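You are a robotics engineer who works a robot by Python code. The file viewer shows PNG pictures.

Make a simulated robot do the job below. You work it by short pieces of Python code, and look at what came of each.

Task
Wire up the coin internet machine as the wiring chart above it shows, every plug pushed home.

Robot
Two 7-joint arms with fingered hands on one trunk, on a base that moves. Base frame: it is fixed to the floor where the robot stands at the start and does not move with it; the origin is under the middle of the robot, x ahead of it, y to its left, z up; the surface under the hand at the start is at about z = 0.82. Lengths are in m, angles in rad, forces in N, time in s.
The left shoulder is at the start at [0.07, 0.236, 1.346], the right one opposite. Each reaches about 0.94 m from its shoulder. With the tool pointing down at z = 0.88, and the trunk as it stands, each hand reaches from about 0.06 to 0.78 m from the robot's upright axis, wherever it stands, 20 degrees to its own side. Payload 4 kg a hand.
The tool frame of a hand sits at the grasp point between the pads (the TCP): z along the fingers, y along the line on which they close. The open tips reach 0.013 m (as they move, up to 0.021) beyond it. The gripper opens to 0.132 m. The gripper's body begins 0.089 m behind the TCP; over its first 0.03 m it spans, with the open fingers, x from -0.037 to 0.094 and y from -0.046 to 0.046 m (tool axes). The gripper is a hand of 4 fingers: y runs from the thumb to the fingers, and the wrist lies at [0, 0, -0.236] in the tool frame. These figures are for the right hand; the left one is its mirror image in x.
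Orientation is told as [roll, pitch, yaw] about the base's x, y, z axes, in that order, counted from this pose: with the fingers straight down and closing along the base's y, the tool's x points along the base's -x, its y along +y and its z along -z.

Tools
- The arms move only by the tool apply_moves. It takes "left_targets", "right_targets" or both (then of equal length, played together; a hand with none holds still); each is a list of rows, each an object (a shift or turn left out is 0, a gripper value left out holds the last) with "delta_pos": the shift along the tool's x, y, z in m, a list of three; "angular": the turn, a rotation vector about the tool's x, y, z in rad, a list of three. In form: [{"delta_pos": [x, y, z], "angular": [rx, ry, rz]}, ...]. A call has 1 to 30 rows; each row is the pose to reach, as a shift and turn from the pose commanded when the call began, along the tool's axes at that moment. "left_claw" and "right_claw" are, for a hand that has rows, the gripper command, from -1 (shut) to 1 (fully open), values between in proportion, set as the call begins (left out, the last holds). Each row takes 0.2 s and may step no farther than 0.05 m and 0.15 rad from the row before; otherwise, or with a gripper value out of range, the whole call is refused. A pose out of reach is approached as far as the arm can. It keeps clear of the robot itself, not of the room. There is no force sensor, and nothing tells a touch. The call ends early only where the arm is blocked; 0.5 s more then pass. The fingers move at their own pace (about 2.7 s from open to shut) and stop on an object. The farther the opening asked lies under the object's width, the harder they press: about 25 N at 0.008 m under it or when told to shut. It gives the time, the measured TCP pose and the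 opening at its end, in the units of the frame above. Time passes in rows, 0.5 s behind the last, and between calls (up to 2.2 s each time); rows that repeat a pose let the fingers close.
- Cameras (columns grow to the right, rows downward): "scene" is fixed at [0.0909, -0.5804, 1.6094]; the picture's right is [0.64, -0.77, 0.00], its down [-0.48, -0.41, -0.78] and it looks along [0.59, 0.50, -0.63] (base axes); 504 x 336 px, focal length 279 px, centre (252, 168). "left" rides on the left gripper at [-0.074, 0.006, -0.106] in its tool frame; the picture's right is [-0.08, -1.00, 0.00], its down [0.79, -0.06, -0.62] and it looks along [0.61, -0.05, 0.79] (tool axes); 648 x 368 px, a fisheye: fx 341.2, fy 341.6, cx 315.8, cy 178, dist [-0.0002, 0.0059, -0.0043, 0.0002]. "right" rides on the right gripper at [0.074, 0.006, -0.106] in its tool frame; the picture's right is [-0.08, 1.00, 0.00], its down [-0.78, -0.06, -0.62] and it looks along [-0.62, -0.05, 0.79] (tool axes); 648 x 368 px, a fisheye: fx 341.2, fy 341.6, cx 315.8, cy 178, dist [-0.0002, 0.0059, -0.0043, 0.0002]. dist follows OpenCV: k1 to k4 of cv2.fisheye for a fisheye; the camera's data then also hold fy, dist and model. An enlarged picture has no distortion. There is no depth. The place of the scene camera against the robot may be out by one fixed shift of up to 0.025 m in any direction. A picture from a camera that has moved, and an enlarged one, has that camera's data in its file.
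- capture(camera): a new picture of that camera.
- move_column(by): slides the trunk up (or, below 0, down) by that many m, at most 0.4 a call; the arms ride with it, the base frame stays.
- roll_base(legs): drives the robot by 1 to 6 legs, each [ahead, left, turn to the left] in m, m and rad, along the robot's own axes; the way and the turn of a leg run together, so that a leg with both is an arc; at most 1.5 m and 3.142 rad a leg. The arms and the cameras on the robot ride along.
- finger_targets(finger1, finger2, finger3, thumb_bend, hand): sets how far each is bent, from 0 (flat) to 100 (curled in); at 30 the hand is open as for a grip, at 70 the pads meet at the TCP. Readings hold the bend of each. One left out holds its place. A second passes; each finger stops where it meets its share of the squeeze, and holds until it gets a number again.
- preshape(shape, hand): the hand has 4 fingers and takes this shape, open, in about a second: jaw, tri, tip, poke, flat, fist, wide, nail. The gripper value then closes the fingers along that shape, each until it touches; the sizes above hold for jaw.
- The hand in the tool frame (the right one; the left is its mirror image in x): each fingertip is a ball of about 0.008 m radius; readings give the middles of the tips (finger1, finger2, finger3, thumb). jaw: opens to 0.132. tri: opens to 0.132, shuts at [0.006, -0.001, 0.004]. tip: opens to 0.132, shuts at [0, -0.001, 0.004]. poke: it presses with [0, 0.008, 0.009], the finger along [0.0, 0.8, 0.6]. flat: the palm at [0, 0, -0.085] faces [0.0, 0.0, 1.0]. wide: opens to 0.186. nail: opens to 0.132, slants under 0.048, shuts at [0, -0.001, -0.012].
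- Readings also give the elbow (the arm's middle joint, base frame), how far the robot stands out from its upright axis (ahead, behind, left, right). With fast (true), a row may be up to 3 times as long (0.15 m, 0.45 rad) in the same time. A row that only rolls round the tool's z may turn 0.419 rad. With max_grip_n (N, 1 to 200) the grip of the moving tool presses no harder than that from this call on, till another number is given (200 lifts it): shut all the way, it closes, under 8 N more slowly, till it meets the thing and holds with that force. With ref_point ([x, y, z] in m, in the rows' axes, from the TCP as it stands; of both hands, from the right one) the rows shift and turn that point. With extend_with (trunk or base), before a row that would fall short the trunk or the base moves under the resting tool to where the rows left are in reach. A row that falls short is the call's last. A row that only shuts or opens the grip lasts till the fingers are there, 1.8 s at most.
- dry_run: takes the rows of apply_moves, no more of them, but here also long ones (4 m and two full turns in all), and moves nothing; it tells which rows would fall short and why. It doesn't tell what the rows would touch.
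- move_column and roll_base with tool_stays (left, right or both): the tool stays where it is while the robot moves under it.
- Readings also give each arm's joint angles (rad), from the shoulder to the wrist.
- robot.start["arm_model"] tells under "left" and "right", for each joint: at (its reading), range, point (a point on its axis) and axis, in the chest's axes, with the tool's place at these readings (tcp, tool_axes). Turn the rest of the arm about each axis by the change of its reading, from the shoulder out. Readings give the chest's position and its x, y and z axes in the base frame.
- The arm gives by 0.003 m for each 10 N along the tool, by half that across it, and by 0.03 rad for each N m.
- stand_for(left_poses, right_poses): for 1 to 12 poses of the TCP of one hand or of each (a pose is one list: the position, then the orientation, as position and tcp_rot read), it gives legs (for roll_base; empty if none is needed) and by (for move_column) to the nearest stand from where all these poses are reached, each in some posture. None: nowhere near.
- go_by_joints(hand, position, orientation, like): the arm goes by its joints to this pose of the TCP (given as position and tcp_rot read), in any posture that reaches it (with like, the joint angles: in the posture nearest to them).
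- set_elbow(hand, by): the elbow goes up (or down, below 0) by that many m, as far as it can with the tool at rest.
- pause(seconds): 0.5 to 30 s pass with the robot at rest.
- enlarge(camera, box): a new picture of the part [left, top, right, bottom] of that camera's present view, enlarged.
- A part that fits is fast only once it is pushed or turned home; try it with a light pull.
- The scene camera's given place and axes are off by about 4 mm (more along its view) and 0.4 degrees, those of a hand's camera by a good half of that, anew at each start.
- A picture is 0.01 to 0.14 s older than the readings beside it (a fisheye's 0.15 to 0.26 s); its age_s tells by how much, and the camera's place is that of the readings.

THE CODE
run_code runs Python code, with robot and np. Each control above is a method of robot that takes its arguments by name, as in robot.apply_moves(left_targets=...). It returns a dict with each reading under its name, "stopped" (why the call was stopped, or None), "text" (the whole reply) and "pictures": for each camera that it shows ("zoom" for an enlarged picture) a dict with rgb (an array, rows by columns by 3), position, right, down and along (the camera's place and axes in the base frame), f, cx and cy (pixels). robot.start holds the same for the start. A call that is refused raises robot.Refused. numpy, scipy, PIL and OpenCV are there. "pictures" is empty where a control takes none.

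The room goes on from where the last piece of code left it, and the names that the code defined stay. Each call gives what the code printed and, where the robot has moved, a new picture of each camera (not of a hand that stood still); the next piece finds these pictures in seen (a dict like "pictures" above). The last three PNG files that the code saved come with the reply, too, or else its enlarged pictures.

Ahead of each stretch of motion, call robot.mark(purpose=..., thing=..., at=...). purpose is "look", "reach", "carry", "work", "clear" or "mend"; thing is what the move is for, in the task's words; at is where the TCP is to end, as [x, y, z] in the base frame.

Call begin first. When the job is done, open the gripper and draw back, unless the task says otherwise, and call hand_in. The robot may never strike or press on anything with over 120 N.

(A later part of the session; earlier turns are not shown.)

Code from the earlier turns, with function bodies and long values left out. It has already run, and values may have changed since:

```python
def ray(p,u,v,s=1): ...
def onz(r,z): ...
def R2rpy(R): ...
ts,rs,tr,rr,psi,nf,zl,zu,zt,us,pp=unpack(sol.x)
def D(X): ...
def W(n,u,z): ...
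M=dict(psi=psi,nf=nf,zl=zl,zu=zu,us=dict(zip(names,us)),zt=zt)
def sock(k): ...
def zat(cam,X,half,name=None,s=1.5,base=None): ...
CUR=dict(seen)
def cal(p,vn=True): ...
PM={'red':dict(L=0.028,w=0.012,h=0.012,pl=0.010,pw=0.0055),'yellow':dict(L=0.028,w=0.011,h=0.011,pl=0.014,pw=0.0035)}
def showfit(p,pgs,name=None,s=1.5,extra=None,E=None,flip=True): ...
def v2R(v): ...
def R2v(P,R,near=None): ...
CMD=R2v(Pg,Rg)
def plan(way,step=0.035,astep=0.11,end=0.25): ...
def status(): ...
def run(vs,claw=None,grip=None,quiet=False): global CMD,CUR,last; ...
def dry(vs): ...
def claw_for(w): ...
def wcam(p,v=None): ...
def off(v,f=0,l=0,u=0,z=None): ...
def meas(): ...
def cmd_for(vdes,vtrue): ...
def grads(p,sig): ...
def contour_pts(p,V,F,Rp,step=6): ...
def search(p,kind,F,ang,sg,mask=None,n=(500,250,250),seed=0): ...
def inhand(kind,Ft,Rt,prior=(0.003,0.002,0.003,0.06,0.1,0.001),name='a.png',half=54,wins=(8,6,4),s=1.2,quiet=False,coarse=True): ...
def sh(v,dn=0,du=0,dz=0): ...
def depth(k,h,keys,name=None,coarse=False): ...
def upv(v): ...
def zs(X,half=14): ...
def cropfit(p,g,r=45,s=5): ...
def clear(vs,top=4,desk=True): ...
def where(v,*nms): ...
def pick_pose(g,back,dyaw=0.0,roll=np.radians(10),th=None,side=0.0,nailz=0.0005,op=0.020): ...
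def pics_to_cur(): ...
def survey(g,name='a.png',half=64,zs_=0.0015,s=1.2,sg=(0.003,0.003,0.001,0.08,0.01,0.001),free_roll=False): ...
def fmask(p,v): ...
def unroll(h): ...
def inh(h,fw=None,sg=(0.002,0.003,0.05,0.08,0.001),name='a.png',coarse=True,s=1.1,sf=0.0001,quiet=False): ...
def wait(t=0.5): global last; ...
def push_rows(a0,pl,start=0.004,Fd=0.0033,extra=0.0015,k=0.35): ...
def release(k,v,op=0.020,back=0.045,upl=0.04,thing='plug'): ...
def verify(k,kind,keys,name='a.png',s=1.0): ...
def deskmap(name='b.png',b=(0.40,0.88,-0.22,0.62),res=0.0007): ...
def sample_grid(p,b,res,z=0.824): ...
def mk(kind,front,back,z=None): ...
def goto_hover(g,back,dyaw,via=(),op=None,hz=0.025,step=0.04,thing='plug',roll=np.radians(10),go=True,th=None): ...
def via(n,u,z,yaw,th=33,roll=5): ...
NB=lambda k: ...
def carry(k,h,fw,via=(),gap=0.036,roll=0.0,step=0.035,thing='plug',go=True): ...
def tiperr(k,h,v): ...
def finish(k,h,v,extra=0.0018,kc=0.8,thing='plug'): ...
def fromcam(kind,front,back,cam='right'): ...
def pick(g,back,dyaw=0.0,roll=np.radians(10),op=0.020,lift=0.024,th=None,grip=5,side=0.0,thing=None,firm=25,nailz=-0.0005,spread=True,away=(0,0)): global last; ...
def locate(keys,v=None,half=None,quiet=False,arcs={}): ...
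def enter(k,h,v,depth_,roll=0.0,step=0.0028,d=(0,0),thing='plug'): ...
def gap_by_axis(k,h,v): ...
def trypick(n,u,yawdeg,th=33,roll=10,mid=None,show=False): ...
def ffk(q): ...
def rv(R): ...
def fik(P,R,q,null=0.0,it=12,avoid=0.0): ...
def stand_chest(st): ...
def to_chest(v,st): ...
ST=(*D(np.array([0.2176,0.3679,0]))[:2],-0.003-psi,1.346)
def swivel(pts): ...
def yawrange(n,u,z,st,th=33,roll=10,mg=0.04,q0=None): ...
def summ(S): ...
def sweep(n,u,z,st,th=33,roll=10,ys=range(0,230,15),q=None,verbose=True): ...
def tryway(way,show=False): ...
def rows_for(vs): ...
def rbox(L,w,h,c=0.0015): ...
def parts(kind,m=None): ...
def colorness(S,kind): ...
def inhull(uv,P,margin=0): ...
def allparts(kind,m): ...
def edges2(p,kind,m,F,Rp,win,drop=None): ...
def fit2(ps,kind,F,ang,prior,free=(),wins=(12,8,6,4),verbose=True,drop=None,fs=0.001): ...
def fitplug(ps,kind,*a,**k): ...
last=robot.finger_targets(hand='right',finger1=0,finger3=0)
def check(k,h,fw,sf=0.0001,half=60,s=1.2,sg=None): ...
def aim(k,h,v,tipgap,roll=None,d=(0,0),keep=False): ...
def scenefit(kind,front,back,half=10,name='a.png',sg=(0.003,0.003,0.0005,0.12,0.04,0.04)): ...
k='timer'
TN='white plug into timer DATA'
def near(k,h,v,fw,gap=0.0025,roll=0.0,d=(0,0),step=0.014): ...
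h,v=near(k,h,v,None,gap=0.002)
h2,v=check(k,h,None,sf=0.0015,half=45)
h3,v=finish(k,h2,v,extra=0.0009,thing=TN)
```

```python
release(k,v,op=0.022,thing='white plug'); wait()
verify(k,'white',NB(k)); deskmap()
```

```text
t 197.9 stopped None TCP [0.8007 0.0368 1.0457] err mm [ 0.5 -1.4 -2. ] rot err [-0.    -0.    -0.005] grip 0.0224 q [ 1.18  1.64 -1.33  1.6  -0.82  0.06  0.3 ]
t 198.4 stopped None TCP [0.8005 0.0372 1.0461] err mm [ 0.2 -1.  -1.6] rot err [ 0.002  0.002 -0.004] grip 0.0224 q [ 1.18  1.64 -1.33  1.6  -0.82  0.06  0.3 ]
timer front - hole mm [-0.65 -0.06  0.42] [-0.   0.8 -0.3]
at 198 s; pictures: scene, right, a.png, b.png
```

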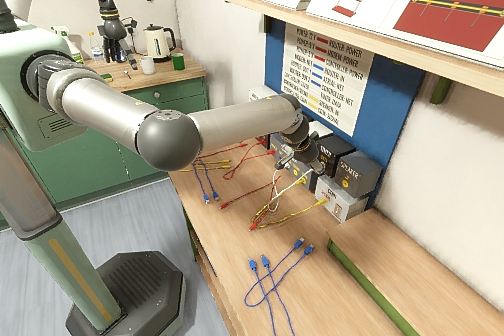

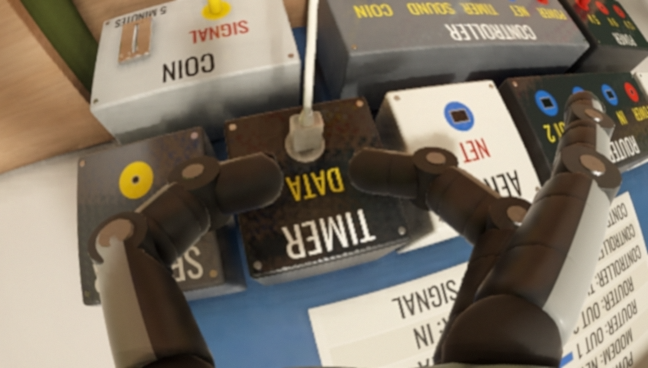

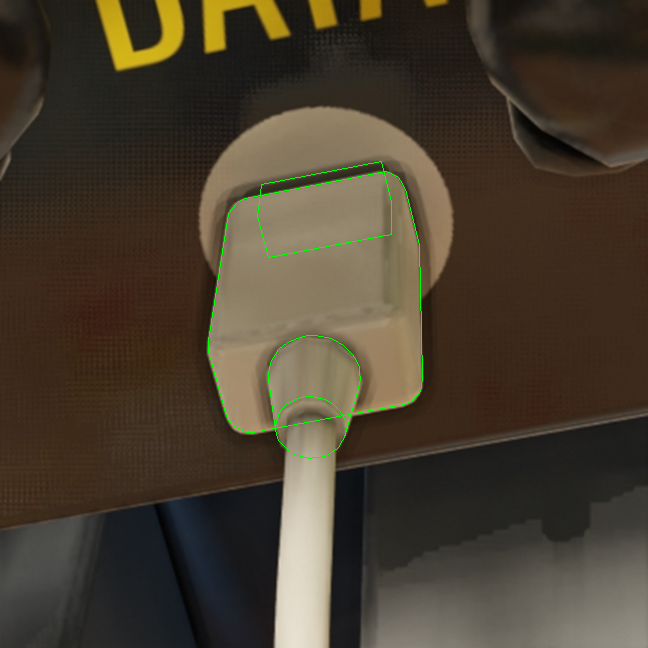

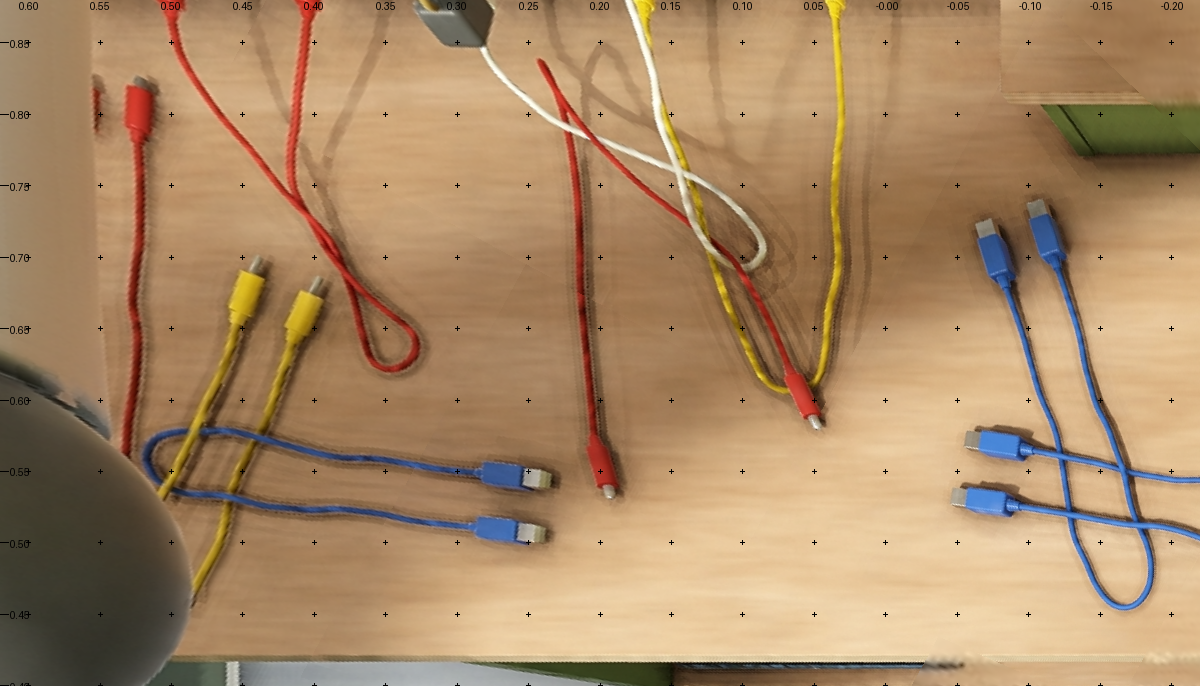

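```python
qn=np.array(last['right_joint angles'])
qdown=np.array([-0.39,0.36,0.29,2.0,-0.69,-0.94,-0.45])
def marg(n,u,z,yaw,st,th=33,roll=8):
    ys=np.linspace(0,yaw,max(2,int(abs(yaw)/15)+2)); o=sweep(n,u,z,st,th,roll,ys=ys,q=qdown,verbose=False)
    return round(float(min(m if e<2e-3 else -9 for y,m,e in o)),2)
for st in [ST,(ST[0],ST[1],ST[2],1.45),(ST[0],0.55,ST[2],1.346),(ST[0],0.65,ST[2],1.346),(ST[0],0.55,0.0,1.346),(ST[0],0.55,ST[2],1.42),(ST[0],0.62,0.6,1.40)]:
    print(np.round(st,2),'blueC',[(th,marg(0.508,0.275,0.83,-87,st,th),marg(0.545,0.272,0.83,-87,st,th)) for th in (33,27,22)],
      'ins',{k:marg(0.845,M['us'][k],sock(k)[2],0,st,33,0) for k in('c_net','c_sound','spk','p12','m_pow')},'redB',marg(0.57,0.2,0.83,190,st))
g=scenefit('blue',(0.506,0.253),(0.509,0.283),name=None); g_=scenefit('blue',(0.545,0.249),(0.548,0.279),name=None)
p=zs(W(0.527,0.262,0.825),12)
PM['blue']['c']=0.002
gs=[fit2([p],'blue',x['F'],x['ang'],[0.003,0.003,0.0005,0.1,0.05,0.05],free=('L','w','h','pl','pw','ph'),wins=(8,6,4)) for x in (g,g_)]
showfit(p,gs,'a.png',2,flip=False)
```

```text
[0.07 0.42 0.37 1.35] blueC [(33, -0.17, -0.16), (27, 0.03, 0.06), (22, 0.11, 0.13)] ins {'c_net': 0.86, 'c_sound': 0.73, 'spk': 0.28, 'p12': 0.54, 'm_pow': 0.53} redB 0.19
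[0.07 0.42 0.37 1.45] blueC [(33, -0.01, 0.01), (27, 0.01, 0.03), (22, 0.35, 0.38)] ins {'c_net': 0.81, 'c_sound': 0.91, 'spk': 0.51, 'p12': 0.38, 'm_pow': 0.55} redB 0.25
[0.07 0.55 0.37 1.35] blueC [(33, -0.06, -0.04), (27, 0.2, 0.22), (22, 0.28, 0.27)] ins {'c_net': 0.71, 'c_sound': 0.62, 'spk': 0.36, 'p12': 0.74, 'm_pow': 0.48} redB 0.17
[0.07 0.65 0.37 1.35] blueC [(33, 0.05, 0.31), (27, 0.34, 0.39), (22, 0.33, 0.36)] ins {'c_net': 0.63, 'c_sound': 0.59, 'spk': -9.0, 'p12': 0.84, 'm_pow': 0.45} redB 0.12
[0.07 0.55 0.   1.35] blueC [(33, 0.1, 0.13), (27, 0.18, 0.21), (22, 0.22, 0.23)] ins {'c_net': 0.69, 'c_sound': 0.81, 'spk': 0.33, 'p12': 0.32, 'm_pow': 0.35} redB -0.23
[0.07 0.55 0.37 1.42] blueC [(33, 0.07, 0.09), (27, 0.08, 0.4), (22, 0.47, 0.47)] ins {'c_net': 0.95, 'c_sound': 0.84, 'spk': 0.27, 'p12': 0.69, 'm_pow': 0.67} redB 0.26
[0.07 0.62 0.6  1.4 ] blueC [(33, 0.16, 0.18), (27, 0.29, 0.35), (22, 0.33, 0.38)] ins {'c_net': 0.75, 'c_sound': 0.69, 'spk': -9.0, 'p12': 0.93, 'm_pow': 0.43} redB 0.2
blue F [0.5072 0.2524 0.8253] yaw,pitch,roll deg [-96.53   0.68   0.23] {} sd [0.34 0.45 0.5 ] [0.41 0.83 1.26] n [100] cost 4.7
blue F [0.545  0.2481 0.8258] yaw,pitch,roll deg [-96.63   0.47  -0.84] {} sd [0.36 0.44 0.5 ] [0.41 0.76 1.36] n [96] cost 3.3
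blue F [0.5072 0.2522 0.8253] yaw,pitch,roll deg [-96.36   0.26  -0.46] {'L': 28.19, 'w': 14.9, 'h': 12.44, 'pl': 11.72, 'pw': 11.54, 'ph': 7.6} sd [0.37 0.53 0.49] [0.56 1.86 1.81] n [85] cost 2.0
blue F [0.545  0.2478 0.8258] yaw,pitch,roll deg [-96.56   0.03  -0.74] {'L': 28.24, 'w': 15.16, 'h': 12.42, 'pl': 11.65, 'pw': 11.66, 'ph': 7.65} sd [0.38 0.51 0.49] [0.59 1.83 1.86] n [83] cost 1.3
at 198 s; pictures: a.png
```

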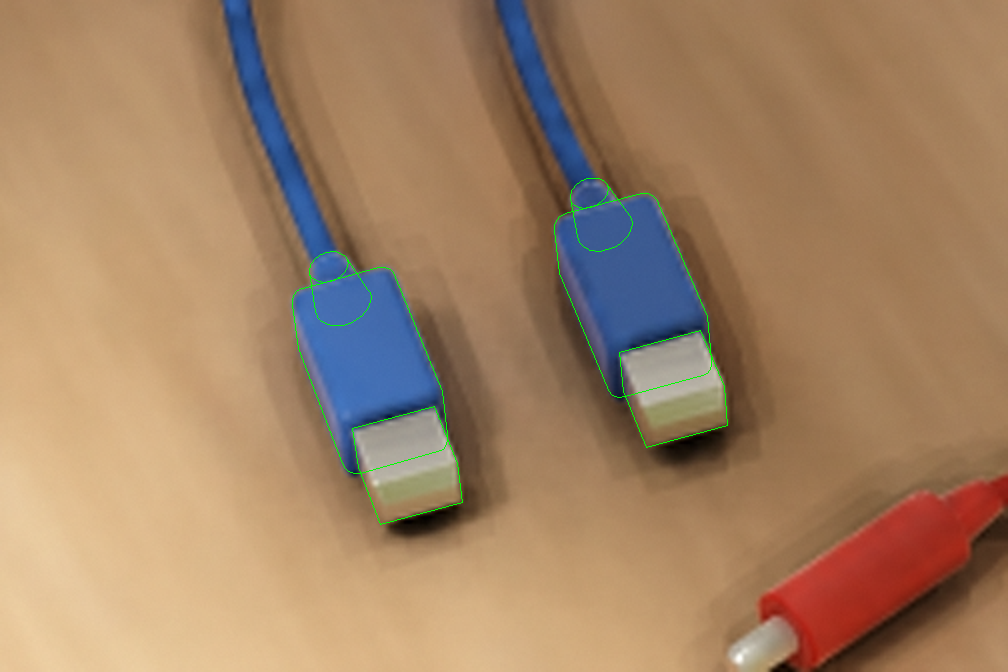

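```python
PM['blue'].update(L=0.028,w=0.015,h=0.0124,pl=0.0117,pw=0.0116,ph=0.0077,r0=0.0038,r1=0.0028)
gb1,gb2=gs
for th in (28,25,22):
  for dy in (0,6,12):
    gp=pick_pose(gb1,0.028,np.radians(dy),np.radians(8),np.radians(th),nailz=-0.0005); hv=off(gp,u=0.03)
    print(th,dy,tryway([via(0.68,0.13,1.04,-10,30,8),via(0.56,0.25,0.93,-65,th,8),hv,gp]))
sc_=cal(CUR['scene'])
for uv in((135,520),(300,470),(520,385)): print(D(onz(ray(sc_,uv[0]/2.5,uv[1]/2.5),0)))
```

```text
17 right hand would fall short: row 10, 11, 12, 13, 14, 15, 16, 17 (row 10: joint 5, 7 at its end (1 is at the shoulder); short by 0.004 m and 0.017 rad; another posture of the arm reaches the last pose; with extend_with the robot looks for a place from which the rows are in reach)
28 0 False
    16 right hand would fall short: row 10, 11, 12, 13, 14, 15, 16 (row 10: joint 5, 7 at its end (1 is at the shoulder); short by 0.008 m and 0.035 rad; another posture of the arm reaches the last pose; with extend_with the robot looks for a place from which the rows are in reach)
28 6 False
    15 right hand would fall short: row 10, 11, 12, 13, 14, 15 (row 10: joint 5, 7 at its end (1 is at the shoulder); short by 0.012 m and 0.052 rad; another posture of the arm reaches the last pose; with extend_with the robot looks for a place from which the rows are in reach)
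28 12 False
    17 right hand would fall short: row 11, 12, 13, 14, 15, 16, 17 (row 11: joint 5, 7 at its end (1 is at the shoulder); short by 0.017 m and 0.105 rad; another posture of the arm reaches the last pose; with extend_with the robot looks for a place from which the rows are in reach)
25 0 False
    16 right hand would fall short: row 11, 12, 13, 14, 15, 16 (row 11: joint 5, 7 at its end (1 is at the shoulder); short by 0.024 m and 0.122 rad; another posture of the arm reaches the last pose; with extend_with the robot looks for a place from which the rows are in reach)
25 6 False
    15 right hand would fall short: row 11, 12, 13, 14, 15 (row 11: joint 5, 7 at its end (1 is at the shoulder); short by 0.034 m and 0.157 rad; another posture of the arm reaches the last pose; with extend_with the robot looks for a place from which the rows are in reach)
25 12 False
    17 right hand would fall short: row 11, 12, 13, 14, 15, 16, 17 (row 11: joint 5, 7 at its end (1 is at the shoulder); short by 0.005 m and 0.035 rad; another posture of the arm reaches the last pose; with extend_with the robot looks for a place from which the rows are in reach)
22 0 False
    16 right hand would fall short: row 11, 12, 13, 14, 15, 16 (row 11: joint 5, 7 at its end (1 is at the shoulder); short by 0.01 m and 0.052 rad; another posture of the arm reaches the last pose; with extend_with the robot looks for a place from which the rows are in reach)
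22 6 False
    15 right hand would fall short: row 11, 12, 13, 14, 15 (row 11: joint 5, 7 at its end (1 is at the shoulder); short by 0.021 m and 0.087 rad; another posture of the arm reaches the last pose; with extend_with the robot looks for a place from which the rows are in reach)
22 12 False
[-0.3376  1.5374  0.    ]
[0.146 1.53  0.   ]
[0.9715 1.6268 0.    ]
at 198 s; pictures: scene
```

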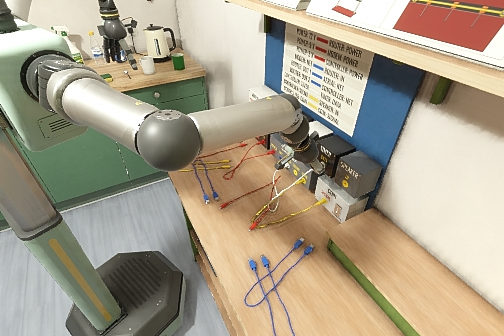

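```python
th=25; gp=pick_pose(gb1,0.028,np.radians(6),np.radians(8),np.radians(th),nailz=-0.0005); hv=off(gp,u=0.03)
for mids in ([via(0.72,0.2,0.99,-5,40,0),via(0.62,0.25,0.93,-45,33,5)],[via(0.72,0.1,1.03,-25,33,0),via(0.64,0.2,0.97,-60,25,5)],[via(0.70,0.05,1.05,-40,25,0),via(0.58,0.15,0.97,-80,22,8)],[via(0.66,0.2,1.0,0,25,8),via(0.54,0.27,0.92,-20,20,8)]):
    print(tryway(mids+[hv,gp]))
q,e,m,pts=fik(*to_chest(CMD,ST),qn); print(np.degrees(swivel(pts)),last['right_elbow'])
for i in range(14):
    q,e,m,pts=fik(*to_chest(CMD,ST),q,null=0.15); c,C=stand_chest(ST); print(round(np.degrees(swivel(pts))),q.round(2),round(m,2),D(C@pts[3]+c).round(3))
```

```text
17 right hand would fall short: row 12, 13, 14, 15, 16, 17 (row 12: joint 5, 7 at its end (1 is at the shoulder); short by 0.023 m and 0.14 rad; another posture of the arm reaches the last pose; with extend_with the robot looks for a place from which the rows are in reach)
False
    16 right hand would fall short: row 12, 13, 14, 15, 16 (row 12: joint 5, 7 at its end (1 is at the shoulder); short by 0.046 m and 0.14 rad; another posture of the arm reaches the last pose; with extend_with the robot looks for a place from which the rows are in reach)
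False
    18 right hand would fall short: row 13, 14, 15, 16, 17, 18 (row 13: joint 5, 7 at its end (1 is at the shoulder); short by 0.035 m and 0.052 rad; another posture of the arm reaches the last pose; with extend_with the robot looks for a place from which the rows are in reach)
False
    19 right hand would fall short: row 13, 14, 15, 16, 17, 18, 19 (row 13: joint 5, 7 at its end (1 is at the shoulder); short by 0.003 m and 0.07 rad; another posture of the arm reaches the last pose; with extend_with the robot looks for a place from which the rows are in reach)
False
-104.64531606693176 [0.3002, -0.216, 1.3466]
-104 [ 1.29  1.62 -1.44  1.58 -0.82  0.06  0.29] 0.65 [ 0.362 -0.092  1.346]
-104 [ 1.4   1.62 -1.54  1.58 -0.83  0.05  0.28] 0.64 [ 0.362 -0.092  1.345]
-103 [ 1.51  1.62 -1.64  1.58 -0.83  0.05  0.28] 0.63 [ 0.362 -0.093  1.343]
-103 [ 1.62  1.62 -1.75  1.58 -0.84  0.05  0.27] 0.63 [ 0.362 -0.093  1.342]
-103 [ 1.73  1.62 -1.85  1.58 -0.84  0.04  0.27] 0.62 [ 0.362 -0.093  1.34 ]
-102 [ 1.84  1.62 -1.95  1.58 -0.85  0.04  0.26] 0.61 [ 0.362 -0.093  1.338]
-102 [ 1.94  1.62 -2.05  1.58 -0.86  0.04  0.26] 0.51 [ 0.361 -0.093  1.336]
-101 [ 2.05  1.63 -2.15  1.57 -0.87  0.03  0.25] 0.41 [ 0.361 -0.093  1.334]
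-101 [ 2.17  1.63 -2.26  1.57 -0.88  0.03  0.25] 0.31 [ 0.361 -0.093  1.332]
-100 [ 2.28  1.64 -2.36  1.57 -0.89  0.02  0.24] 0.21 [ 0.361 -0.093  1.329]
-99 [ 2.39  1.65 -2.45  1.57 -0.9   0.01  0.23] 0.11 [ 0.361 -0.092  1.326]
-98 [ 2.5   1.66 -2.55  1.57 -0.92  0.    0.22] 0.02 [ 0.36  -0.092  1.321]
-96 [ 2.62  1.67 -2.64  1.56 -0.95 -0.01  0.21] -0.07 [ 0.36  -0.092  1.315]
-94 [ 2.73  1.7  -2.72  1.56 -0.98 -0.03  0.18] -0.15 [ 0.36  -0.091  1.306]
at 198 s; pictures: scene
```

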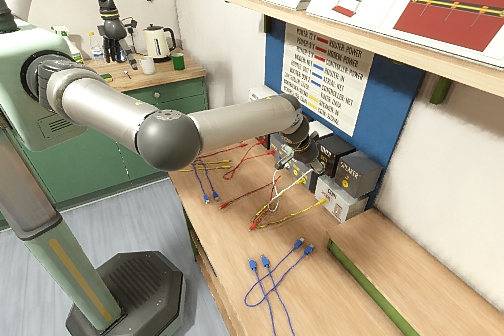

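```python
def track(vs,q,st=None,avoid=0.0):
    st=st or ST; mn=9
    for v in vs:
        q,e,m,pts=fik(*to_chest(v,st),q,it=14,avoid=avoid); mn=min(mn,m if e<2e-3 else -9)
    return q,mn,pts
mid=via(0.66,0.2,0.99,-20,28,8)
q,mn,pts=track(plan([via(0.74,0.08,1.05,0,32,10),mid],step=0.02),qn); c,C=stand_chest(ST)
print(q.round(2),mn,np.degrees(swivel(pts)),D(C@pts[3]+c).round(3))
for i in range(30):
    q,e,m,pts=fik(*to_chest(mid,ST),q,null=0.15)
    if i%2: 
        vs=[mid+(gp-mid)*t for t in np.linspace(0,1,20)]
        print(round(np.degrees(swivel(pts))),q.round(2),round(m,2),D(C@pts[3]+c).round(3),'to pick',[ (track(vs,q,avoid=a)[0].round(2),round(track(vs,q,avoid=a)[1],2)) for a in (0.1,)])
```

```text
[ 1.15  1.39 -1.38  2.22 -1.25 -0.67  1.48] 0.21250662168956014 -102.79546585838752 [ 0.424 -0.055  1.314]
-100 [ 0.95  1.38 -1.15  2.21 -1.29 -0.68  1.47] 0.17 [ 0.421 -0.056  1.303] to pick [(array([ 1.37,  0.52, -2.18,  1.9 , -1.43, -0.42,  3.48]), np.float64(-0.48))]
-97 [ 0.76  1.36 -0.93  2.21 -1.34 -0.69  1.46] 0.13 [ 0.418 -0.056  1.289] to pick [(array([ 1.37,  0.52, -2.18,  1.9 , -1.43, -0.42,  3.48]), np.float64(-0.48))]
-94 [ 0.57  1.32 -0.71  2.21 -1.39 -0.71  1.44] 0.07 [ 0.414 -0.055  1.271] to pick [(array([ 1.37,  0.52, -2.18,  1.9 , -1.43, -0.42,  3.48]), np.float64(-0.48))]
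-88 [ 0.4   1.26 -0.49  2.2  -1.48 -0.74  1.43] -0.01 [ 0.408 -0.051  1.246] to pick [(array([ 1.37,  0.52, -2.18,  1.9 , -1.43, -0.42,  3.48]), np.float64(-0.48))]
-81 [ 0.27  1.15 -0.28  2.19 -1.6  -0.78  1.41] -0.14 [ 0.401 -0.04   1.211] to pick [(array([ 1.37,  0.52, -2.18,  1.9 , -1.43, -0.42,  3.48]), np.float64(-0.48))]
-70 [ 0.21  1.   -0.11  2.17 -1.77 -0.84  1.39] -0.31 [ 0.393 -0.019  1.168] to pick [(array([ 1.37,  0.52, -2.18,  1.9 , -1.43, -0.42,  3.48]), np.float64(-0.48))]
-59 [ 0.2   0.84  0.02  2.15 -1.97 -0.91  1.4 ] -0.5 [0.389 0.013 1.127] to pick [(array([ 1.37,  0.52, -2.18,  1.9 , -1.43, -0.42,  3.48]), np.float64(-0.48))]
-47 [ 0.23  0.68  0.12  2.13 -2.19 -0.98  1.43] -0.72 [0.388 0.053 1.094] to pick [(array([ 1.37,  0.52, -2.18,  1.9 , -1.43, -0.42,  3.48]), np.float64(-0.48))]
-35 [ 0.27  0.54  0.2   2.11 -2.41 -1.04  1.51] -0.95 [0.392 0.095 1.072] to pick [(array([ 1.37,  0.52, -2.18,  1.9 , -1.43, -0.42,  3.48]), np.float64(-0.57))]
-24 [ 0.32  0.42  0.26  2.09 -2.65 -1.08  1.62] -1.18 [0.397 0.135 1.059] to pick [(array([ 1.37,  0.52, -2.18,  1.9 , -1.43, -0.42,  3.48]), np.float64(-0.8))]
-14 [ 0.37  0.31  0.31  2.08 -2.88 -1.11  1.76] -1.41 [0.401 0.172 1.052] to pick [(array([ 1.37,  0.52, -2.18,  1.9 , -1.43, -0.42,  3.48]), np.float64(-1.03))]
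-3 [ 0.41  0.22  0.35  2.07 -3.11 -1.12  1.91] -1.65 [0.404 0.207 1.05 ] to pick [(array([ 1.37,  0.52, -2.18,  1.9 , -1.43, -0.42,  3.48]), np.float64(-1.26))]
7 [ 0.45  0.12  0.39  2.07 -3.34 -1.11  2.06] -1.88 [0.404 0.241 1.05 ] to pick [(array([ 1.37,  0.52, -2.18,  1.9 , -1.43, -0.42,  3.48]), np.float64(-1.49))]
17 [ 0.48  0.01  0.45  2.08 -3.57 -1.09  2.2 ] -2.11 [0.403 0.278 1.053] to pick [(array([ 1.37,  0.52, -2.18,  1.9 , -1.43, -0.42,  3.48]), np.float64(-1.72))]
28 [ 0.53 -0.1   0.53  2.1  -3.8  -1.05  2.32] -2.34 [0.4   0.317 1.061] to pick [(array([ 1.37,  0.52, -2.18,  1.9 , -1.43, -0.42,  3.48]), np.float64(-1.95))]
at 198 s; pictures: none, as the robot has not moved
```

```python
def qsol(v,st=None,q0=qdown,avoid=0.3):
    st=st or ST; y=np.degrees(v[3]-psi); q=q0.copy()
    for t in np.linspace(0,1,8):
        w=v.copy(); w[3]=psi+np.radians(y*t); q,e,m,pts=fik(*to_chest(w,st),q,it=50,avoid=avoid)
    return q,e,m
def jpath(qa,qb,st=None,n=21):
    st=st or ST; c,C=stand_chest(st); out=[]; near_=CMD[3]
    for t in np.linspace(0,1,n):
        P,R,pts,_=ffk(qa+(qb-qa)*t); v=R2v(C@P+c,C@R,near=near_); near_=v[3]; out.append((v,D(C@pts[3]+c)))
    return out
for th in (27,25,23):
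  for dy in (4,8):
    gp=pick_pose(gb1,0.028,np.radians(dy),np.radians(8),np.radians(th),nailz=-0.0005)
    print(th,dy,[(u_z,qsol(off(gp,u=u_z))[0].round(2),round(qsol(off(gp,u=u_z))[2],2)) for u_z in (0,0.03,0.06)])
th=24; gp=pick_pose(gb1,0.028,np.radians(6),np.radians(8),np.radians(th),nailz=-0.0005)
top=off(gp,u=0.06); top[3]+=np.radians(12); qb,e,m=qsol(top); print(qb.round(2),m)
for v,el in jpath(qn,qb,n=11): print(D(v[:3]).round(3),np.degrees([v[3]-psi,v[4],v[5]]).round(0),el.round(2))
clear([v for v,el in jpath(qn,qb,n=41)])
```

```text
27 4 [(0, array([ 0.02,  0.6 , -0.72,  1.97,  0.35, -1.99,  0.81]), np.float64(0.02)), (0.03, array([-0.03,  0.56, -0.59,  2.05,  0.19, -2.06,  0.86]), np.float64(-0.05)), (0.06, array([-0.07,  0.47, -0.44,  2.12, -0.01, -2.14,  0.91]), np.float64(-0.13))]
27 8 [(0, array([ 0.04,  0.64, -0.79,  1.99,  0.41, -1.97,  0.75]), np.float64(0.04)), (0.03, array([-0.01,  0.6 , -0.65,  2.07,  0.24, -2.04,  0.81]), np.float64(-0.03)), (0.06, array([-0.08,  0.49, -0.45,  2.14, -0.03, -2.11,  0.88]), np.float64(-0.1))]
25 4 [(0, array([-0.01,  0.6 , -0.7 ,  1.99,  0.39, -1.96,  0.77]), np.float64(0.04)), (0.03, array([-0.08,  0.52, -0.51,  2.07,  0.12, -2.03,  0.87]), np.float64(-0.02)), (0.06, array([ 1.56,  0.52, -2.24,  2.06, -1.43, -0.28,  3.59]), np.float64(-0.59))]
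25 8 [(0, array([ 0.01,  0.64, -0.76,  2.01,  0.45, -1.94,  0.7 ]), np.float64(0.06)), (0.03, array([-0.08,  0.55, -0.54,  2.09,  0.14, -2.01,  0.82]), np.float64(0.0)), (0.06, array([ 1.57,  0.51, -2.26,  2.08, -1.43, -0.31,  3.56]), np.float64(-0.56))]
23 4 [(0, array([-0.06,  0.57, -0.61,  2.01,  0.32, -1.93,  0.77]), np.float64(0.07)), (0.03, array([-0.15,  0.44, -0.37,  2.09, -0.05, -2.  ,  0.91]), np.float64(0.0)), (0.06, array([ 1.55,  0.56, -2.22,  2.08, -1.43, -0.31,  3.57]), np.float64(-0.57))]
23 8 [(0, array([-0.06,  0.6 , -0.65,  2.03,  0.36, -1.91,  0.71]), np.float64(0.1)), (0.03, array([-0.16,  0.45, -0.37,  2.11, -0.08, -1.98,  0.87]), np.float64(0.03)), (0.06, array([ 1.56,  0.55, -2.25,  2.1 , -1.42, -0.34,  3.54]), np.float64(-0.53))]
[ 1.58  0.51 -2.3   2.15 -1.4  -0.41  3.45] -0.45178883921125124
[0.796 0.035 1.053] [ 7. 33. 11.] [ 0.36 -0.09  1.35]
[0.771 0.108 1.002] [-3. 23. 18.] [ 0.39 -0.08  1.33]
[0.737 0.173 0.961] [-15.  11.  20.] [ 0.42 -0.06  1.32]
[0.697 0.226 0.929] [-26.   3.  17.] [ 0.45 -0.03  1.31]
[0.654 0.266 0.905] [-35.  -2.  11.] [ 0.48 -0.01  1.31]
[0.612 0.293 0.887] [-43.  -3.   5.] [0.5  0.02 1.3 ]
[0.575 0.307 0.876] [-51.  -1.  -1.] [0.52 0.06 1.3 ]
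[0.544 0.309 0.87 ] [-59.   5.  -4.] [0.54 0.09 1.31]
[0.523 0.303 0.869] [-66.  12.  -3.] [0.55 0.13 1.31]
[0.512 0.291 0.873] [-73.  19.   1.] [0.56 0.16 1.32]
[0.51  0.275 0.883] [-78.  24.   8.] [0.57 0.2  1.33]
 clear mm [('f1tip', 'desk', 41.4), ('f3tip', 'desk', 48.3), ('f2dip', 'desk', 54.6), ('f1dip', 'desk', 57.0)]
at 198 s; pictures: none, as the robot has not moved
```

```python
def best(v,st,q0,span=14):
    """largest joint margin over the elbow's swivel, on the branch of q0"""
    P,R=to_chest(v,st); q,e,m,pts=fik(P,R,np.array(q0,float),it=40)
    if e>2e-3: return -9,q,0
    b=(m,q,np.degrees(swivel(pts)))
    for s in (0.1,-0.1):
        qq=q
        for i in range(span):
            qq,e,m,pts=fik(P,R,qq,null=s)
            if e>2e-3 or m<b[0]-0.3: break
            if m>b[0]: b=(m,qq,np.degrees(swivel(pts)))
    return b
qneg=[0,0.55,-0.5,1.85,0.4,-1.8,0.55]; qfw=[0.4,0.5,0.2,1.3,-0.8,-0.9,-0.4]
for ub,zc,hd in [(0.42,1.45,.37),(0.5,1.45,.37),(0.55,1.346,.37),(0.55,1.40,.37),(0.55,1.45,.37),(0.6,1.346,.37),(0.6,1.40,.37),(0.65,1.346,.37),(0.7,1.346,.37)]:
    st=(ST[0],ub,hd,zc); o=[]
    for th in (33,28,24):
        gp=pick_pose(gb1,0.028,np.radians(6),np.radians(8),np.radians(th),nailz=-0.0005)
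        o.append((th,round(best(gp,st,qneg)[0],2),round(best(off(gp,u=0.045),st,qneg)[0],2)))
    print(ub,zc,[(a,float(b),float(c)) for a,b,c in o],{k:round(float(best(via(0.85,M['us'][k],sock(k)[2],0,28,0),st,qfw)[0]),2) for k in('c_net','c_sound','spk','p12','m_pow','out2')})
```

```text
0.42 1.45 [(33, 0.22, 0.11), (28, 0.29, 0.17), (24, 0.34, 0.23)] {'c_net': 0.93, 'c_sound': 0.93, 'spk': 0.78, 'p12': -9.0, 'm_pow': 0.58, 'out2': 0.71}
0.5 1.45 [(33, 0.31, 0.2), (28, 0.38, 0.28), (24, 0.44, 0.33)] {'c_net': 0.94, 'c_sound': 0.91, 'spk': 0.69, 'p12': 0.64, 'm_pow': 0.69, 'out2': 0.71}
0.55 1.346 [(33, 0.15, 0.04), (28, 0.21, 0.1), (24, 0.27, 0.15)] {'c_net': 0.77, 'c_sound': 0.78, 'spk': 0.66, 'p12': 0.76, 'm_pow': 0.42, 'out2': 0.38}
0.55 1.4 [(33, 0.27, 0.17), (28, 0.34, 0.24), (24, 0.4, 0.29)] {'c_net': 0.85, 'c_sound': 0.85, 'spk': 0.57, 'p12': 0.82, 'm_pow': 0.59, 'out2': 0.56}
0.55 1.45 [(33, 0.38, 0.28), (28, 0.46, 0.35), (24, 0.53, 0.41)] {'c_net': 0.93, 'c_sound': 0.85, 'spk': 0.36, 'p12': 0.78, 'm_pow': 0.72, 'out2': 0.71}
0.6 1.346 [(33, 0.24, 0.13), (28, 0.3, 0.19), (24, 0.35, 0.23)] {'c_net': 0.77, 'c_sound': 0.82, 'spk': 0.14, 'p12': 0.79, 'm_pow': 0.39, 'out2': 0.4}
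0.6 1.4 [(33, 0.35, 0.26), (28, 0.42, 0.32), (24, 0.47, 0.37)] {'c_net': 0.84, 'c_sound': 0.88, 'spk': -9.0, 'p12': 0.85, 'm_pow': 0.57, 'out2': 0.57}
0.65 1.346 [(33, 0.33, 0.23), (28, 0.39, 0.28), (24, 0.42, 0.31)] {'c_net': 0.78, 'c_sound': 0.85, 'spk': -9.0, 'p12': 0.79, 'm_pow': 0.38, 'out2': 0.42}
0.7 1.346 [(33, 0.43, 0.33), (28, 0.47, 0.36), (24, 0.48, 0.37)] {'c_net': 0.81, 'c_sound': 0.81, 'spk': -9.0, 'p12': 0.78, 'm_pow': 0.37, 'out2': 0.47}
at 198 s; pictures: none, as the robot has not moved
```

```python
ST2=(ST[0],ST[1],ST[2],1.446)
THB=np.radians(28); RB=np.radians(8); DYB=np.radians(5)
gp=pick_pose(gb1,0.028,DYB,RB,THB,nailz=-0.0005)
top=off(gp,u=0.05); top[3]+=np.radians(4)
m,qb,sw=best(top,ST2,qneg); print(m,qb.round(2),sw)
ret=via(0.72,0.08,1.05,0,30,8)
qa,mn,_=track(plan([ret],step=0.02),qn)
for nm,q_,shift in (('from retreat, riding up',qa,0),):
    pth=jpath(q_,qb,ST2,n=13)
    for v,el in pth: print(D(v[:3]).round(3),np.degrees([v[3]-psi,v[4],v[5]]).round(0),el.round(2),D(v[:3]+v2R(v)@[0,0,-0.236]).round(2))
    clear([v for v,el in jpath(q_,qb,ST2,n=41)])
q=qn
for z in np.linspace(1.346,1.446,11): q,e,m,pts=fik(*to_chest(CMD,(ST[0],ST[1],ST[2],z)),q)
print(q.round(2)); pth=jpath(q,qb,ST2,n=13)
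for v,el in pth: print(D(v[:3]).round(3),np.degrees([v[3]-psi,v[4],v[5]]).round(0),el.round(2),D(v[:3]+v2R(v)@[0,0,-0.236]).round(2))
clear([v for v,el in jpath(q,qb,ST2,n=41)])
```

```text
0.17148176941306503 [-0.06  0.51 -0.6   1.86 -0.02 -1.84  1.  ] -35.65087149877776
[0.72 0.08 1.15] [ 0. 30.  8.] [ 0.33 -0.11  1.46] [0.6  0.05 1.35]
[0.75  0.115 1.138] [-0. 34.  7.] [ 0.36 -0.09  1.45] [0.62 0.09 1.33]
[0.772 0.152 1.123] [-1. 38.  8.] [ 0.39 -0.08  1.43] [0.63 0.13 1.31]
[0.785 0.19  1.106] [-4. 41. 10.] [ 0.41 -0.07  1.41] [0.63 0.17 1.28]
[0.79  0.225 1.087] [-7. 43. 13.] [ 0.42 -0.05  1.38] [0.62 0.21 1.25]
[0.786 0.255 1.065] [-12.  44.  16.] [ 0.43 -0.03  1.34] [0.61 0.24 1.23]
[0.775 0.277 1.041] [-19.  44.  20.] [ 0.43 -0.02  1.31] [0.6  0.27 1.2 ]
[0.755 0.291 1.014] [-28.  42.  23.] [0.42 0.   1.27] [0.58 0.3  1.18]
[0.726 0.298 0.985] [-38.  38.  24.] [0.41 0.02 1.24] [0.56 0.33 1.15]
[0.688 0.298 0.955] [-50.  34.  24.] [0.39 0.03 1.21] [0.54 0.35 1.13]
[0.64  0.292 0.924] [-63.  30.  21.] [0.36 0.05 1.18] [0.52 0.37 1.12]
[0.58  0.284 0.896] [-75.  28.  15.] [0.32 0.07 1.15] [0.5  0.38 1.1 ]
[0.51  0.275 0.873] [-87.  28.   8.] [0.28 0.08 1.13] [0.48 0.38 1.08]
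 clear mm [('f3tip', 'ROUTER', 51.8), ('tdip', 'desk', 54.5), ('f1tip', 'desk', 58.3), ('f2dip', 'desk', 64.6)]
[ 1.04  1.53 -1.49  1.49 -0.52  0.06  0.28]
[0.8   0.038 1.048] [ 8. 33. 11.] [ 0.38 -0.08  1.43] [ 0.68 -0.02  1.24]
[0.815 0.08  1.027] [ 5. 35. 10.] [ 0.4  -0.07  1.41] [0.68 0.03 1.22]
[0.822 0.122 1.007] [ 2. 37. 10.] [ 0.42 -0.05  1.39] [0.68 0.08 1.19]
[0.821 0.163 0.987] [-2. 38. 11.] [ 0.43 -0.04  1.36] [0.67 0.13 1.17]
[0.813 0.201 0.969] [-7. 39. 13.] [ 0.43 -0.03  1.33] [0.66 0.18 1.15]
[0.797 0.233 0.952] [-13.  40.  15.] [ 0.43 -0.01  1.3 ] [0.64 0.22 1.13]
[0.775 0.258 0.936] [-21.  39.  17.] [0.43 0.   1.27] [0.62 0.26 1.11]
[0.746 0.276 0.922] [-30.  37.  19.] [0.41 0.02 1.24] [0.59 0.29 1.1 ]
[0.711 0.287 0.908] [-41.  35.  20.] [0.4  0.03 1.22] [0.57 0.32 1.09]
[0.67  0.29  0.895] [-52.  32.  20.] [0.38 0.05 1.19] [0.54 0.35 1.08]
[0.623 0.289 0.884] [-64.  29.  17.] [0.35 0.06 1.17] [0.52 0.36 1.08]
[0.57  0.283 0.876] [-76.  28.  13.] [0.32 0.07 1.15] [0.5  0.38 1.08]
[0.51  0.275 0.873] [-87.  28.   8.] [0.28 0.08 1.13] [0.48 0.38 1.08]
 clear mm [('f3tip', 'ROUTER', 24.3), ('f3tip', 'AERIAL', 32.3), ('f3dip', 'ROUTER', 33.3), ('f3dip', 'AERIAL', 36.4)]
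at 198 s; pictures: none, as the robot has not moved
```

```python
def v2pose(v): return v[:3].tolist(),[float(x) for x in R2rpy(v2R(v))]
def joints_to(v,like):
    global last,CMD
    P,r=v2pose(v); last=robot.go_by_joints(hand='right',position=P,orientation=r,like=[float(x) for x in like])
    if last['stopped']: print(last['text'])
    CMD=np.array(v); CUR['right']=robot.capture(camera='right')['pictures']['right']; status()
print(v2pose(CMD),last['right_position'],last['right_tcp_rot'])
robot.mark(purpose='reach',thing='blue cable, first plug',at=gp[:3].tolist())
ret=via(0.69,0.11,1.03,0,30,8)
run(plan([via(0.76,0.055,1.05,4,32,10),ret],step=0.04),claw=claw_for(0.021))
last=robot.move_column(by=0.10,tool_stays='right'); print(last['stopped'],last['chest position'],last['trunk travel left (down, up)']); status()
ST2=(ST[0],ST[1],ST[2],last['chest position'][2])
q=np.array(last['right_joint angles']); m,qb,sw=best(top,ST2,qneg); print(m,qb.round(2))
pth=jpath(q,qb,ST2,n=9)
for v,el in pth: print(D(v[:3]).round(3),np.degrees([v[3]-psi,v[4],v[5]]).round(0),el.round(2))
clear([v for v,el in jpath(q,qb,ST2,n=41)])
```

```text
([0.7591854013599769, -0.25602867785381894, 1.0476951747164465], [0.23242352782047235, -0.5668148079237714, -0.3681841105164523]) [0.759, -0.257, 1.0461] [0.234, -0.564, -0.373]
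t 200.1 stopped None TCP [0.6893 0.1116 1.0305] err mm [-0.7  1.6  0.5] rot err [0.001 0.002 0.   ] grip 0.0213 q [ 1.19  1.76 -1.39  2.12 -0.88 -0.29  0.69]
None [0.2244, 0.3651, 1.4431] [-0.925, 0.015]
t 202.2 stopped None TCP [0.689  0.1113 1.03  ] err mm [-1.   1.3  0. ] rot err [ 0.003  0.001 -0.001] grip 0.0213 q [ 1.14  1.66 -1.68  2.   -0.53 -0.37  0.55]
0.16423907820359562 [-0.06  0.51 -0.6   1.87 -0.02 -1.84  1.  ]
[0.686 0.109 1.032] [-0. 30.  8.] [ 0.35 -0.1   1.44]
[0.719 0.156 1.025] [-2. 36.  8.] [ 0.39 -0.08  1.42]
[0.736 0.207 1.014] [-6. 40. 10.] [ 0.41 -0.06  1.38]
[0.738 0.253 1.   ] [-12.  42.  14.] [ 0.43 -0.03  1.34]
[0.724 0.287 0.982] [-22.  41.  19.] [ 0.43 -0.01  1.29]
[0.696 0.305 0.958] [-35.  38.  22.] [0.41 0.02 1.24]
[0.653 0.306 0.93 ] [-52.  33.  22.] [0.38 0.04 1.2 ]
[0.592 0.294 0.9  ] [-70.  29.  17.] [0.34 0.06 1.16]
[0.51  0.275 0.873] [-87.  28.   8.] [0.28 0.08 1.13]
 clear mm [('tdip', 'desk', 54.5), ('f1tip', 'desk', 58.3), ('f2dip', 'desk', 64.6), ('f1dip', 'desk', 69.1)]
at 202 s; pictures: scene, right, left
```

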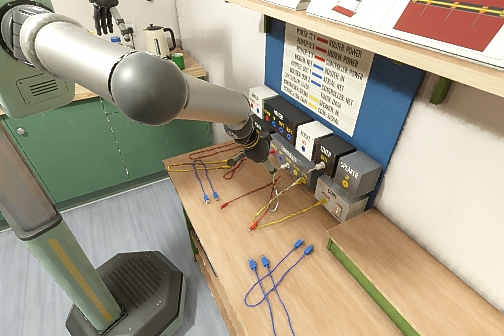

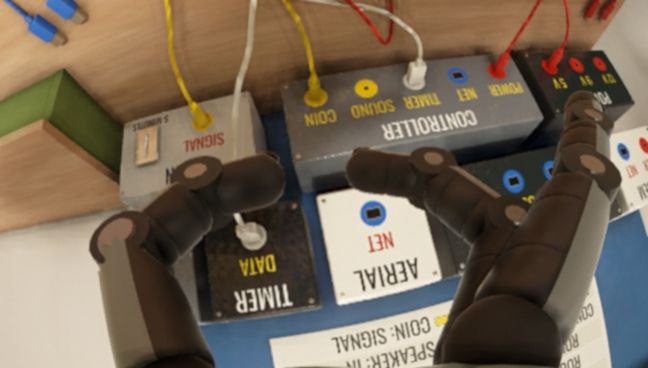

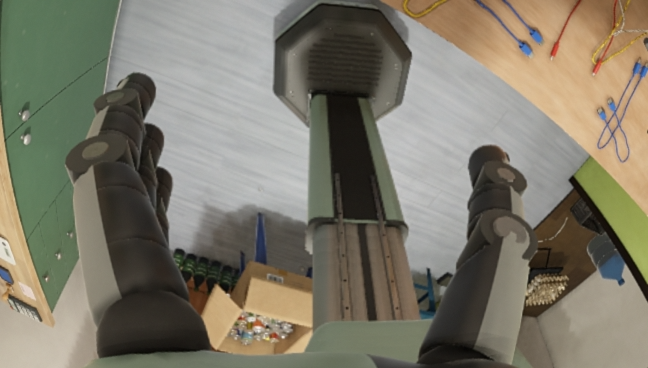

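```python
joints_to(top,qb); print(last['right_elbow'],last['chest position'])
hv=off(gp,u=0.025); dry([hv,gp])
run(plan([hv],step=0.02),quiet=True); wait()
g=dict(gb1); g['m']=dict(PM['blue'])
g=survey(g,sg=(0.003,0.003,0.001,0.05,0.02,0.02),half=54)
```

```text
t 206.0 stopped None TCP [0.5111 0.2744 0.8737] err mm [ 0.8 -0.9  0.8] rot err [ 0.003 -0.002  0.001] grip 0.0213 q [-0.07  0.52 -0.6   1.88 -0.01 -1.84  1.  ]
[0.2953, -0.0292, 1.1317] [0.2249, 0.3666, 1.4442]
every row is in reach
right fingertips at the last pose, as now bent (base frame): [[0.68, 0.055, 0.837], [0.593, 0.069, 0.835], [0.661, 0.019, 0.858], [0.558, 0.084, 0.831]]
t 207.6 stopped None TCP [0.5101 0.2754 0.8477] err mm [-0.2  0.1 -0.2] rot err [0.001 0.002 0.005] grip 0.0213 q [-0.05  0.49 -0.61  1.78  0.01 -1.8   1.04]
blue F [0.5091 0.2512 0.8266] yaw,pitch,roll deg [-96.52  -0.19  -0.02] {} sd [0.13 0.27 0.16] [0.1  0.23 0.31] n [296] cost 16.6
 from balls [ 29.5   1.2 -31.2] yaw rel -5.3
at 208 s; pictures: scene, right, a.png
```

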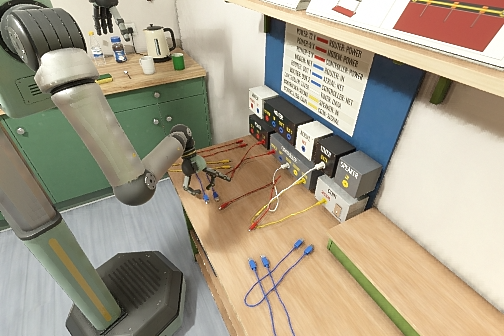

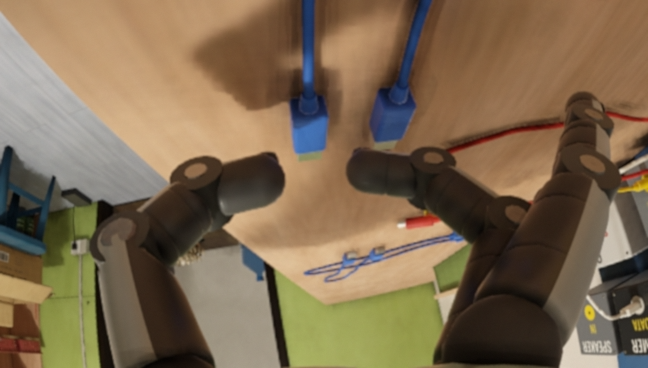

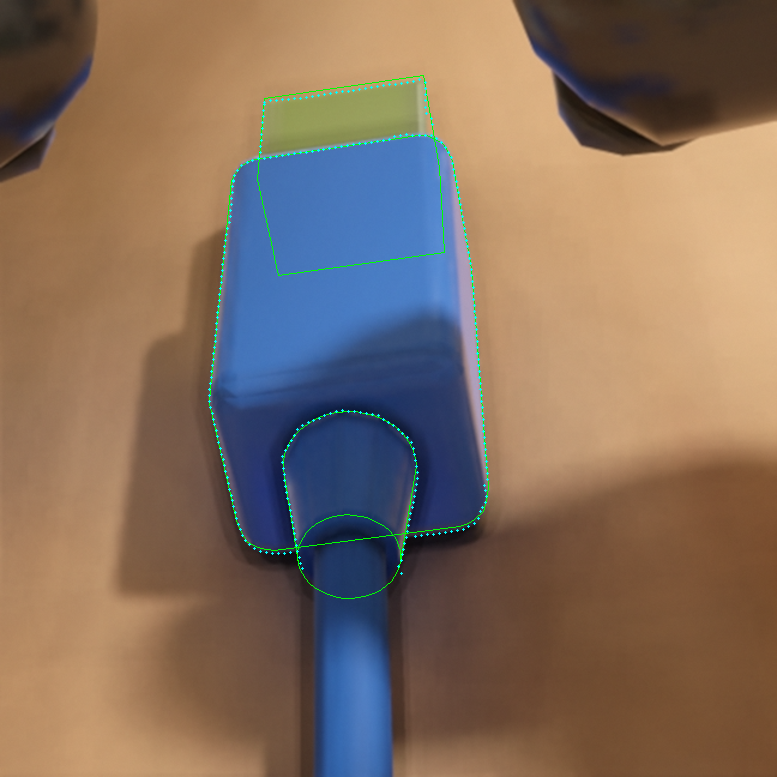

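```python
v=meas(); v[:3]=(v[:3]+CMD[:3])/2; v[3:]=(v[3:]+CMD[3:])/2
pS=wcam(zat('right',g['F']-g['R'][:,0]*0.016,46,base=wcam(CUR['right'],v)),v)
g2=fit2([pS],'blue',g['F'],g['ang'],[0.003,0.003,0.002,0.1,0.01,0.05],free=('h','L','c','r0','r1','rl','pw','pl'),wins=(14,8,6,4),fs=0.0008)
showfit(pS,[g2],'a.png',1.6,E=g2['E'][0])
k='c_net'
```

```text
blue F [0.509  0.2506 0.8262] yaw,pitch,roll deg [-96.57  -0.36   0.1 ] {'h': 13.03, 'L': 28.28, 'c': 2.15, 'r0': 3.85, 'r1': 2.73, 'rl': 7.89, 'pw': 11.66, 'pl': 11.19} sd [0.17 0.38 0.24] [0.1  0.39 0.22] n [351] cost 7.7
at 208 s; pictures: a.png
```

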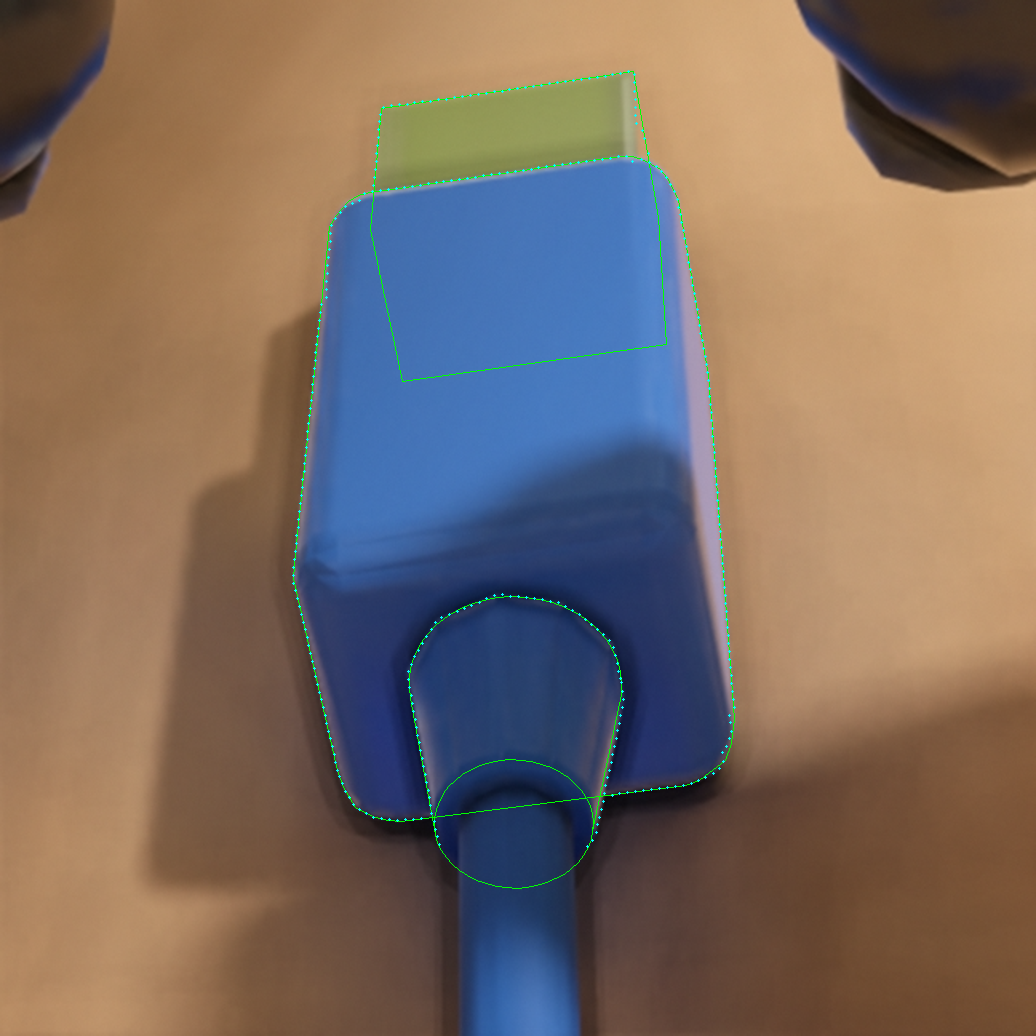

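```python
PM['blue'].update(L=0.028,w=0.015,h=0.013,c=0.002,pl=0.0113,pw=0.0116,ph=0.0078)
g=fit2([pS],'blue',g2['F'],g2['ang'],[0.003,0.003,0.002,0.1,0.02,0.05],wins=(8,6,4))
h=pick(g,0.028,np.radians(3),roll=RB,op=0.021,lift=0.022,th=THB,thing='blue cable, first plug',away=(0.002,-0.004))
h=inh(h,None,sg=(0.002,0.003,0.08,0.12,0.1),sf=0.002)
```

```text
blue F [0.509  0.2507 0.8262] yaw,pitch,roll deg [-96.56  -0.31   0.26] {} sd [0.08 0.18 0.11] [0.08 0.14 0.2 ] n [351] cost 9.9
 clear mm [('tdip', 'desk', 4.5), ('f1tip', 'desk', 8.4), ('f2dip', 'desk', 14.7)]
 down err [0.1 1.7 0.2] shut err [0.1 1.  1.9] grip 0.0109 [18.0, 73.0, 17.0, 55.0]
 firm 0.0079 [[-0.0002, 0.0114, -0.0112], [0.0005, -0.0143, -0.0129]]
t 214.0 stopped None TCP [0.5144 0.2701 0.8521] err mm [ 0.1  0.4 -0.1] rot err [-0.001  0.004 -0.   ] grip 0.1057 q [-0.06  0.48 -0.58  1.78  0.03 -1.82  1.03]
[[0.0232, 0.1022, -0.0135], [-0.0002, 0.0114, -0.0112], [-0.0234, 0.103, -0.0126], [0.0005, -0.0143, -0.0129]] [0.0, 73.0, 0.0, 89.0]
 in hand from balls (fwd,left,up) mm [30.41 -1.16 -4.37] yaw,pitch,roll [-2.43  4.02 -3.72] n 201
at 214 s; pictures: scene, right, a.png
```

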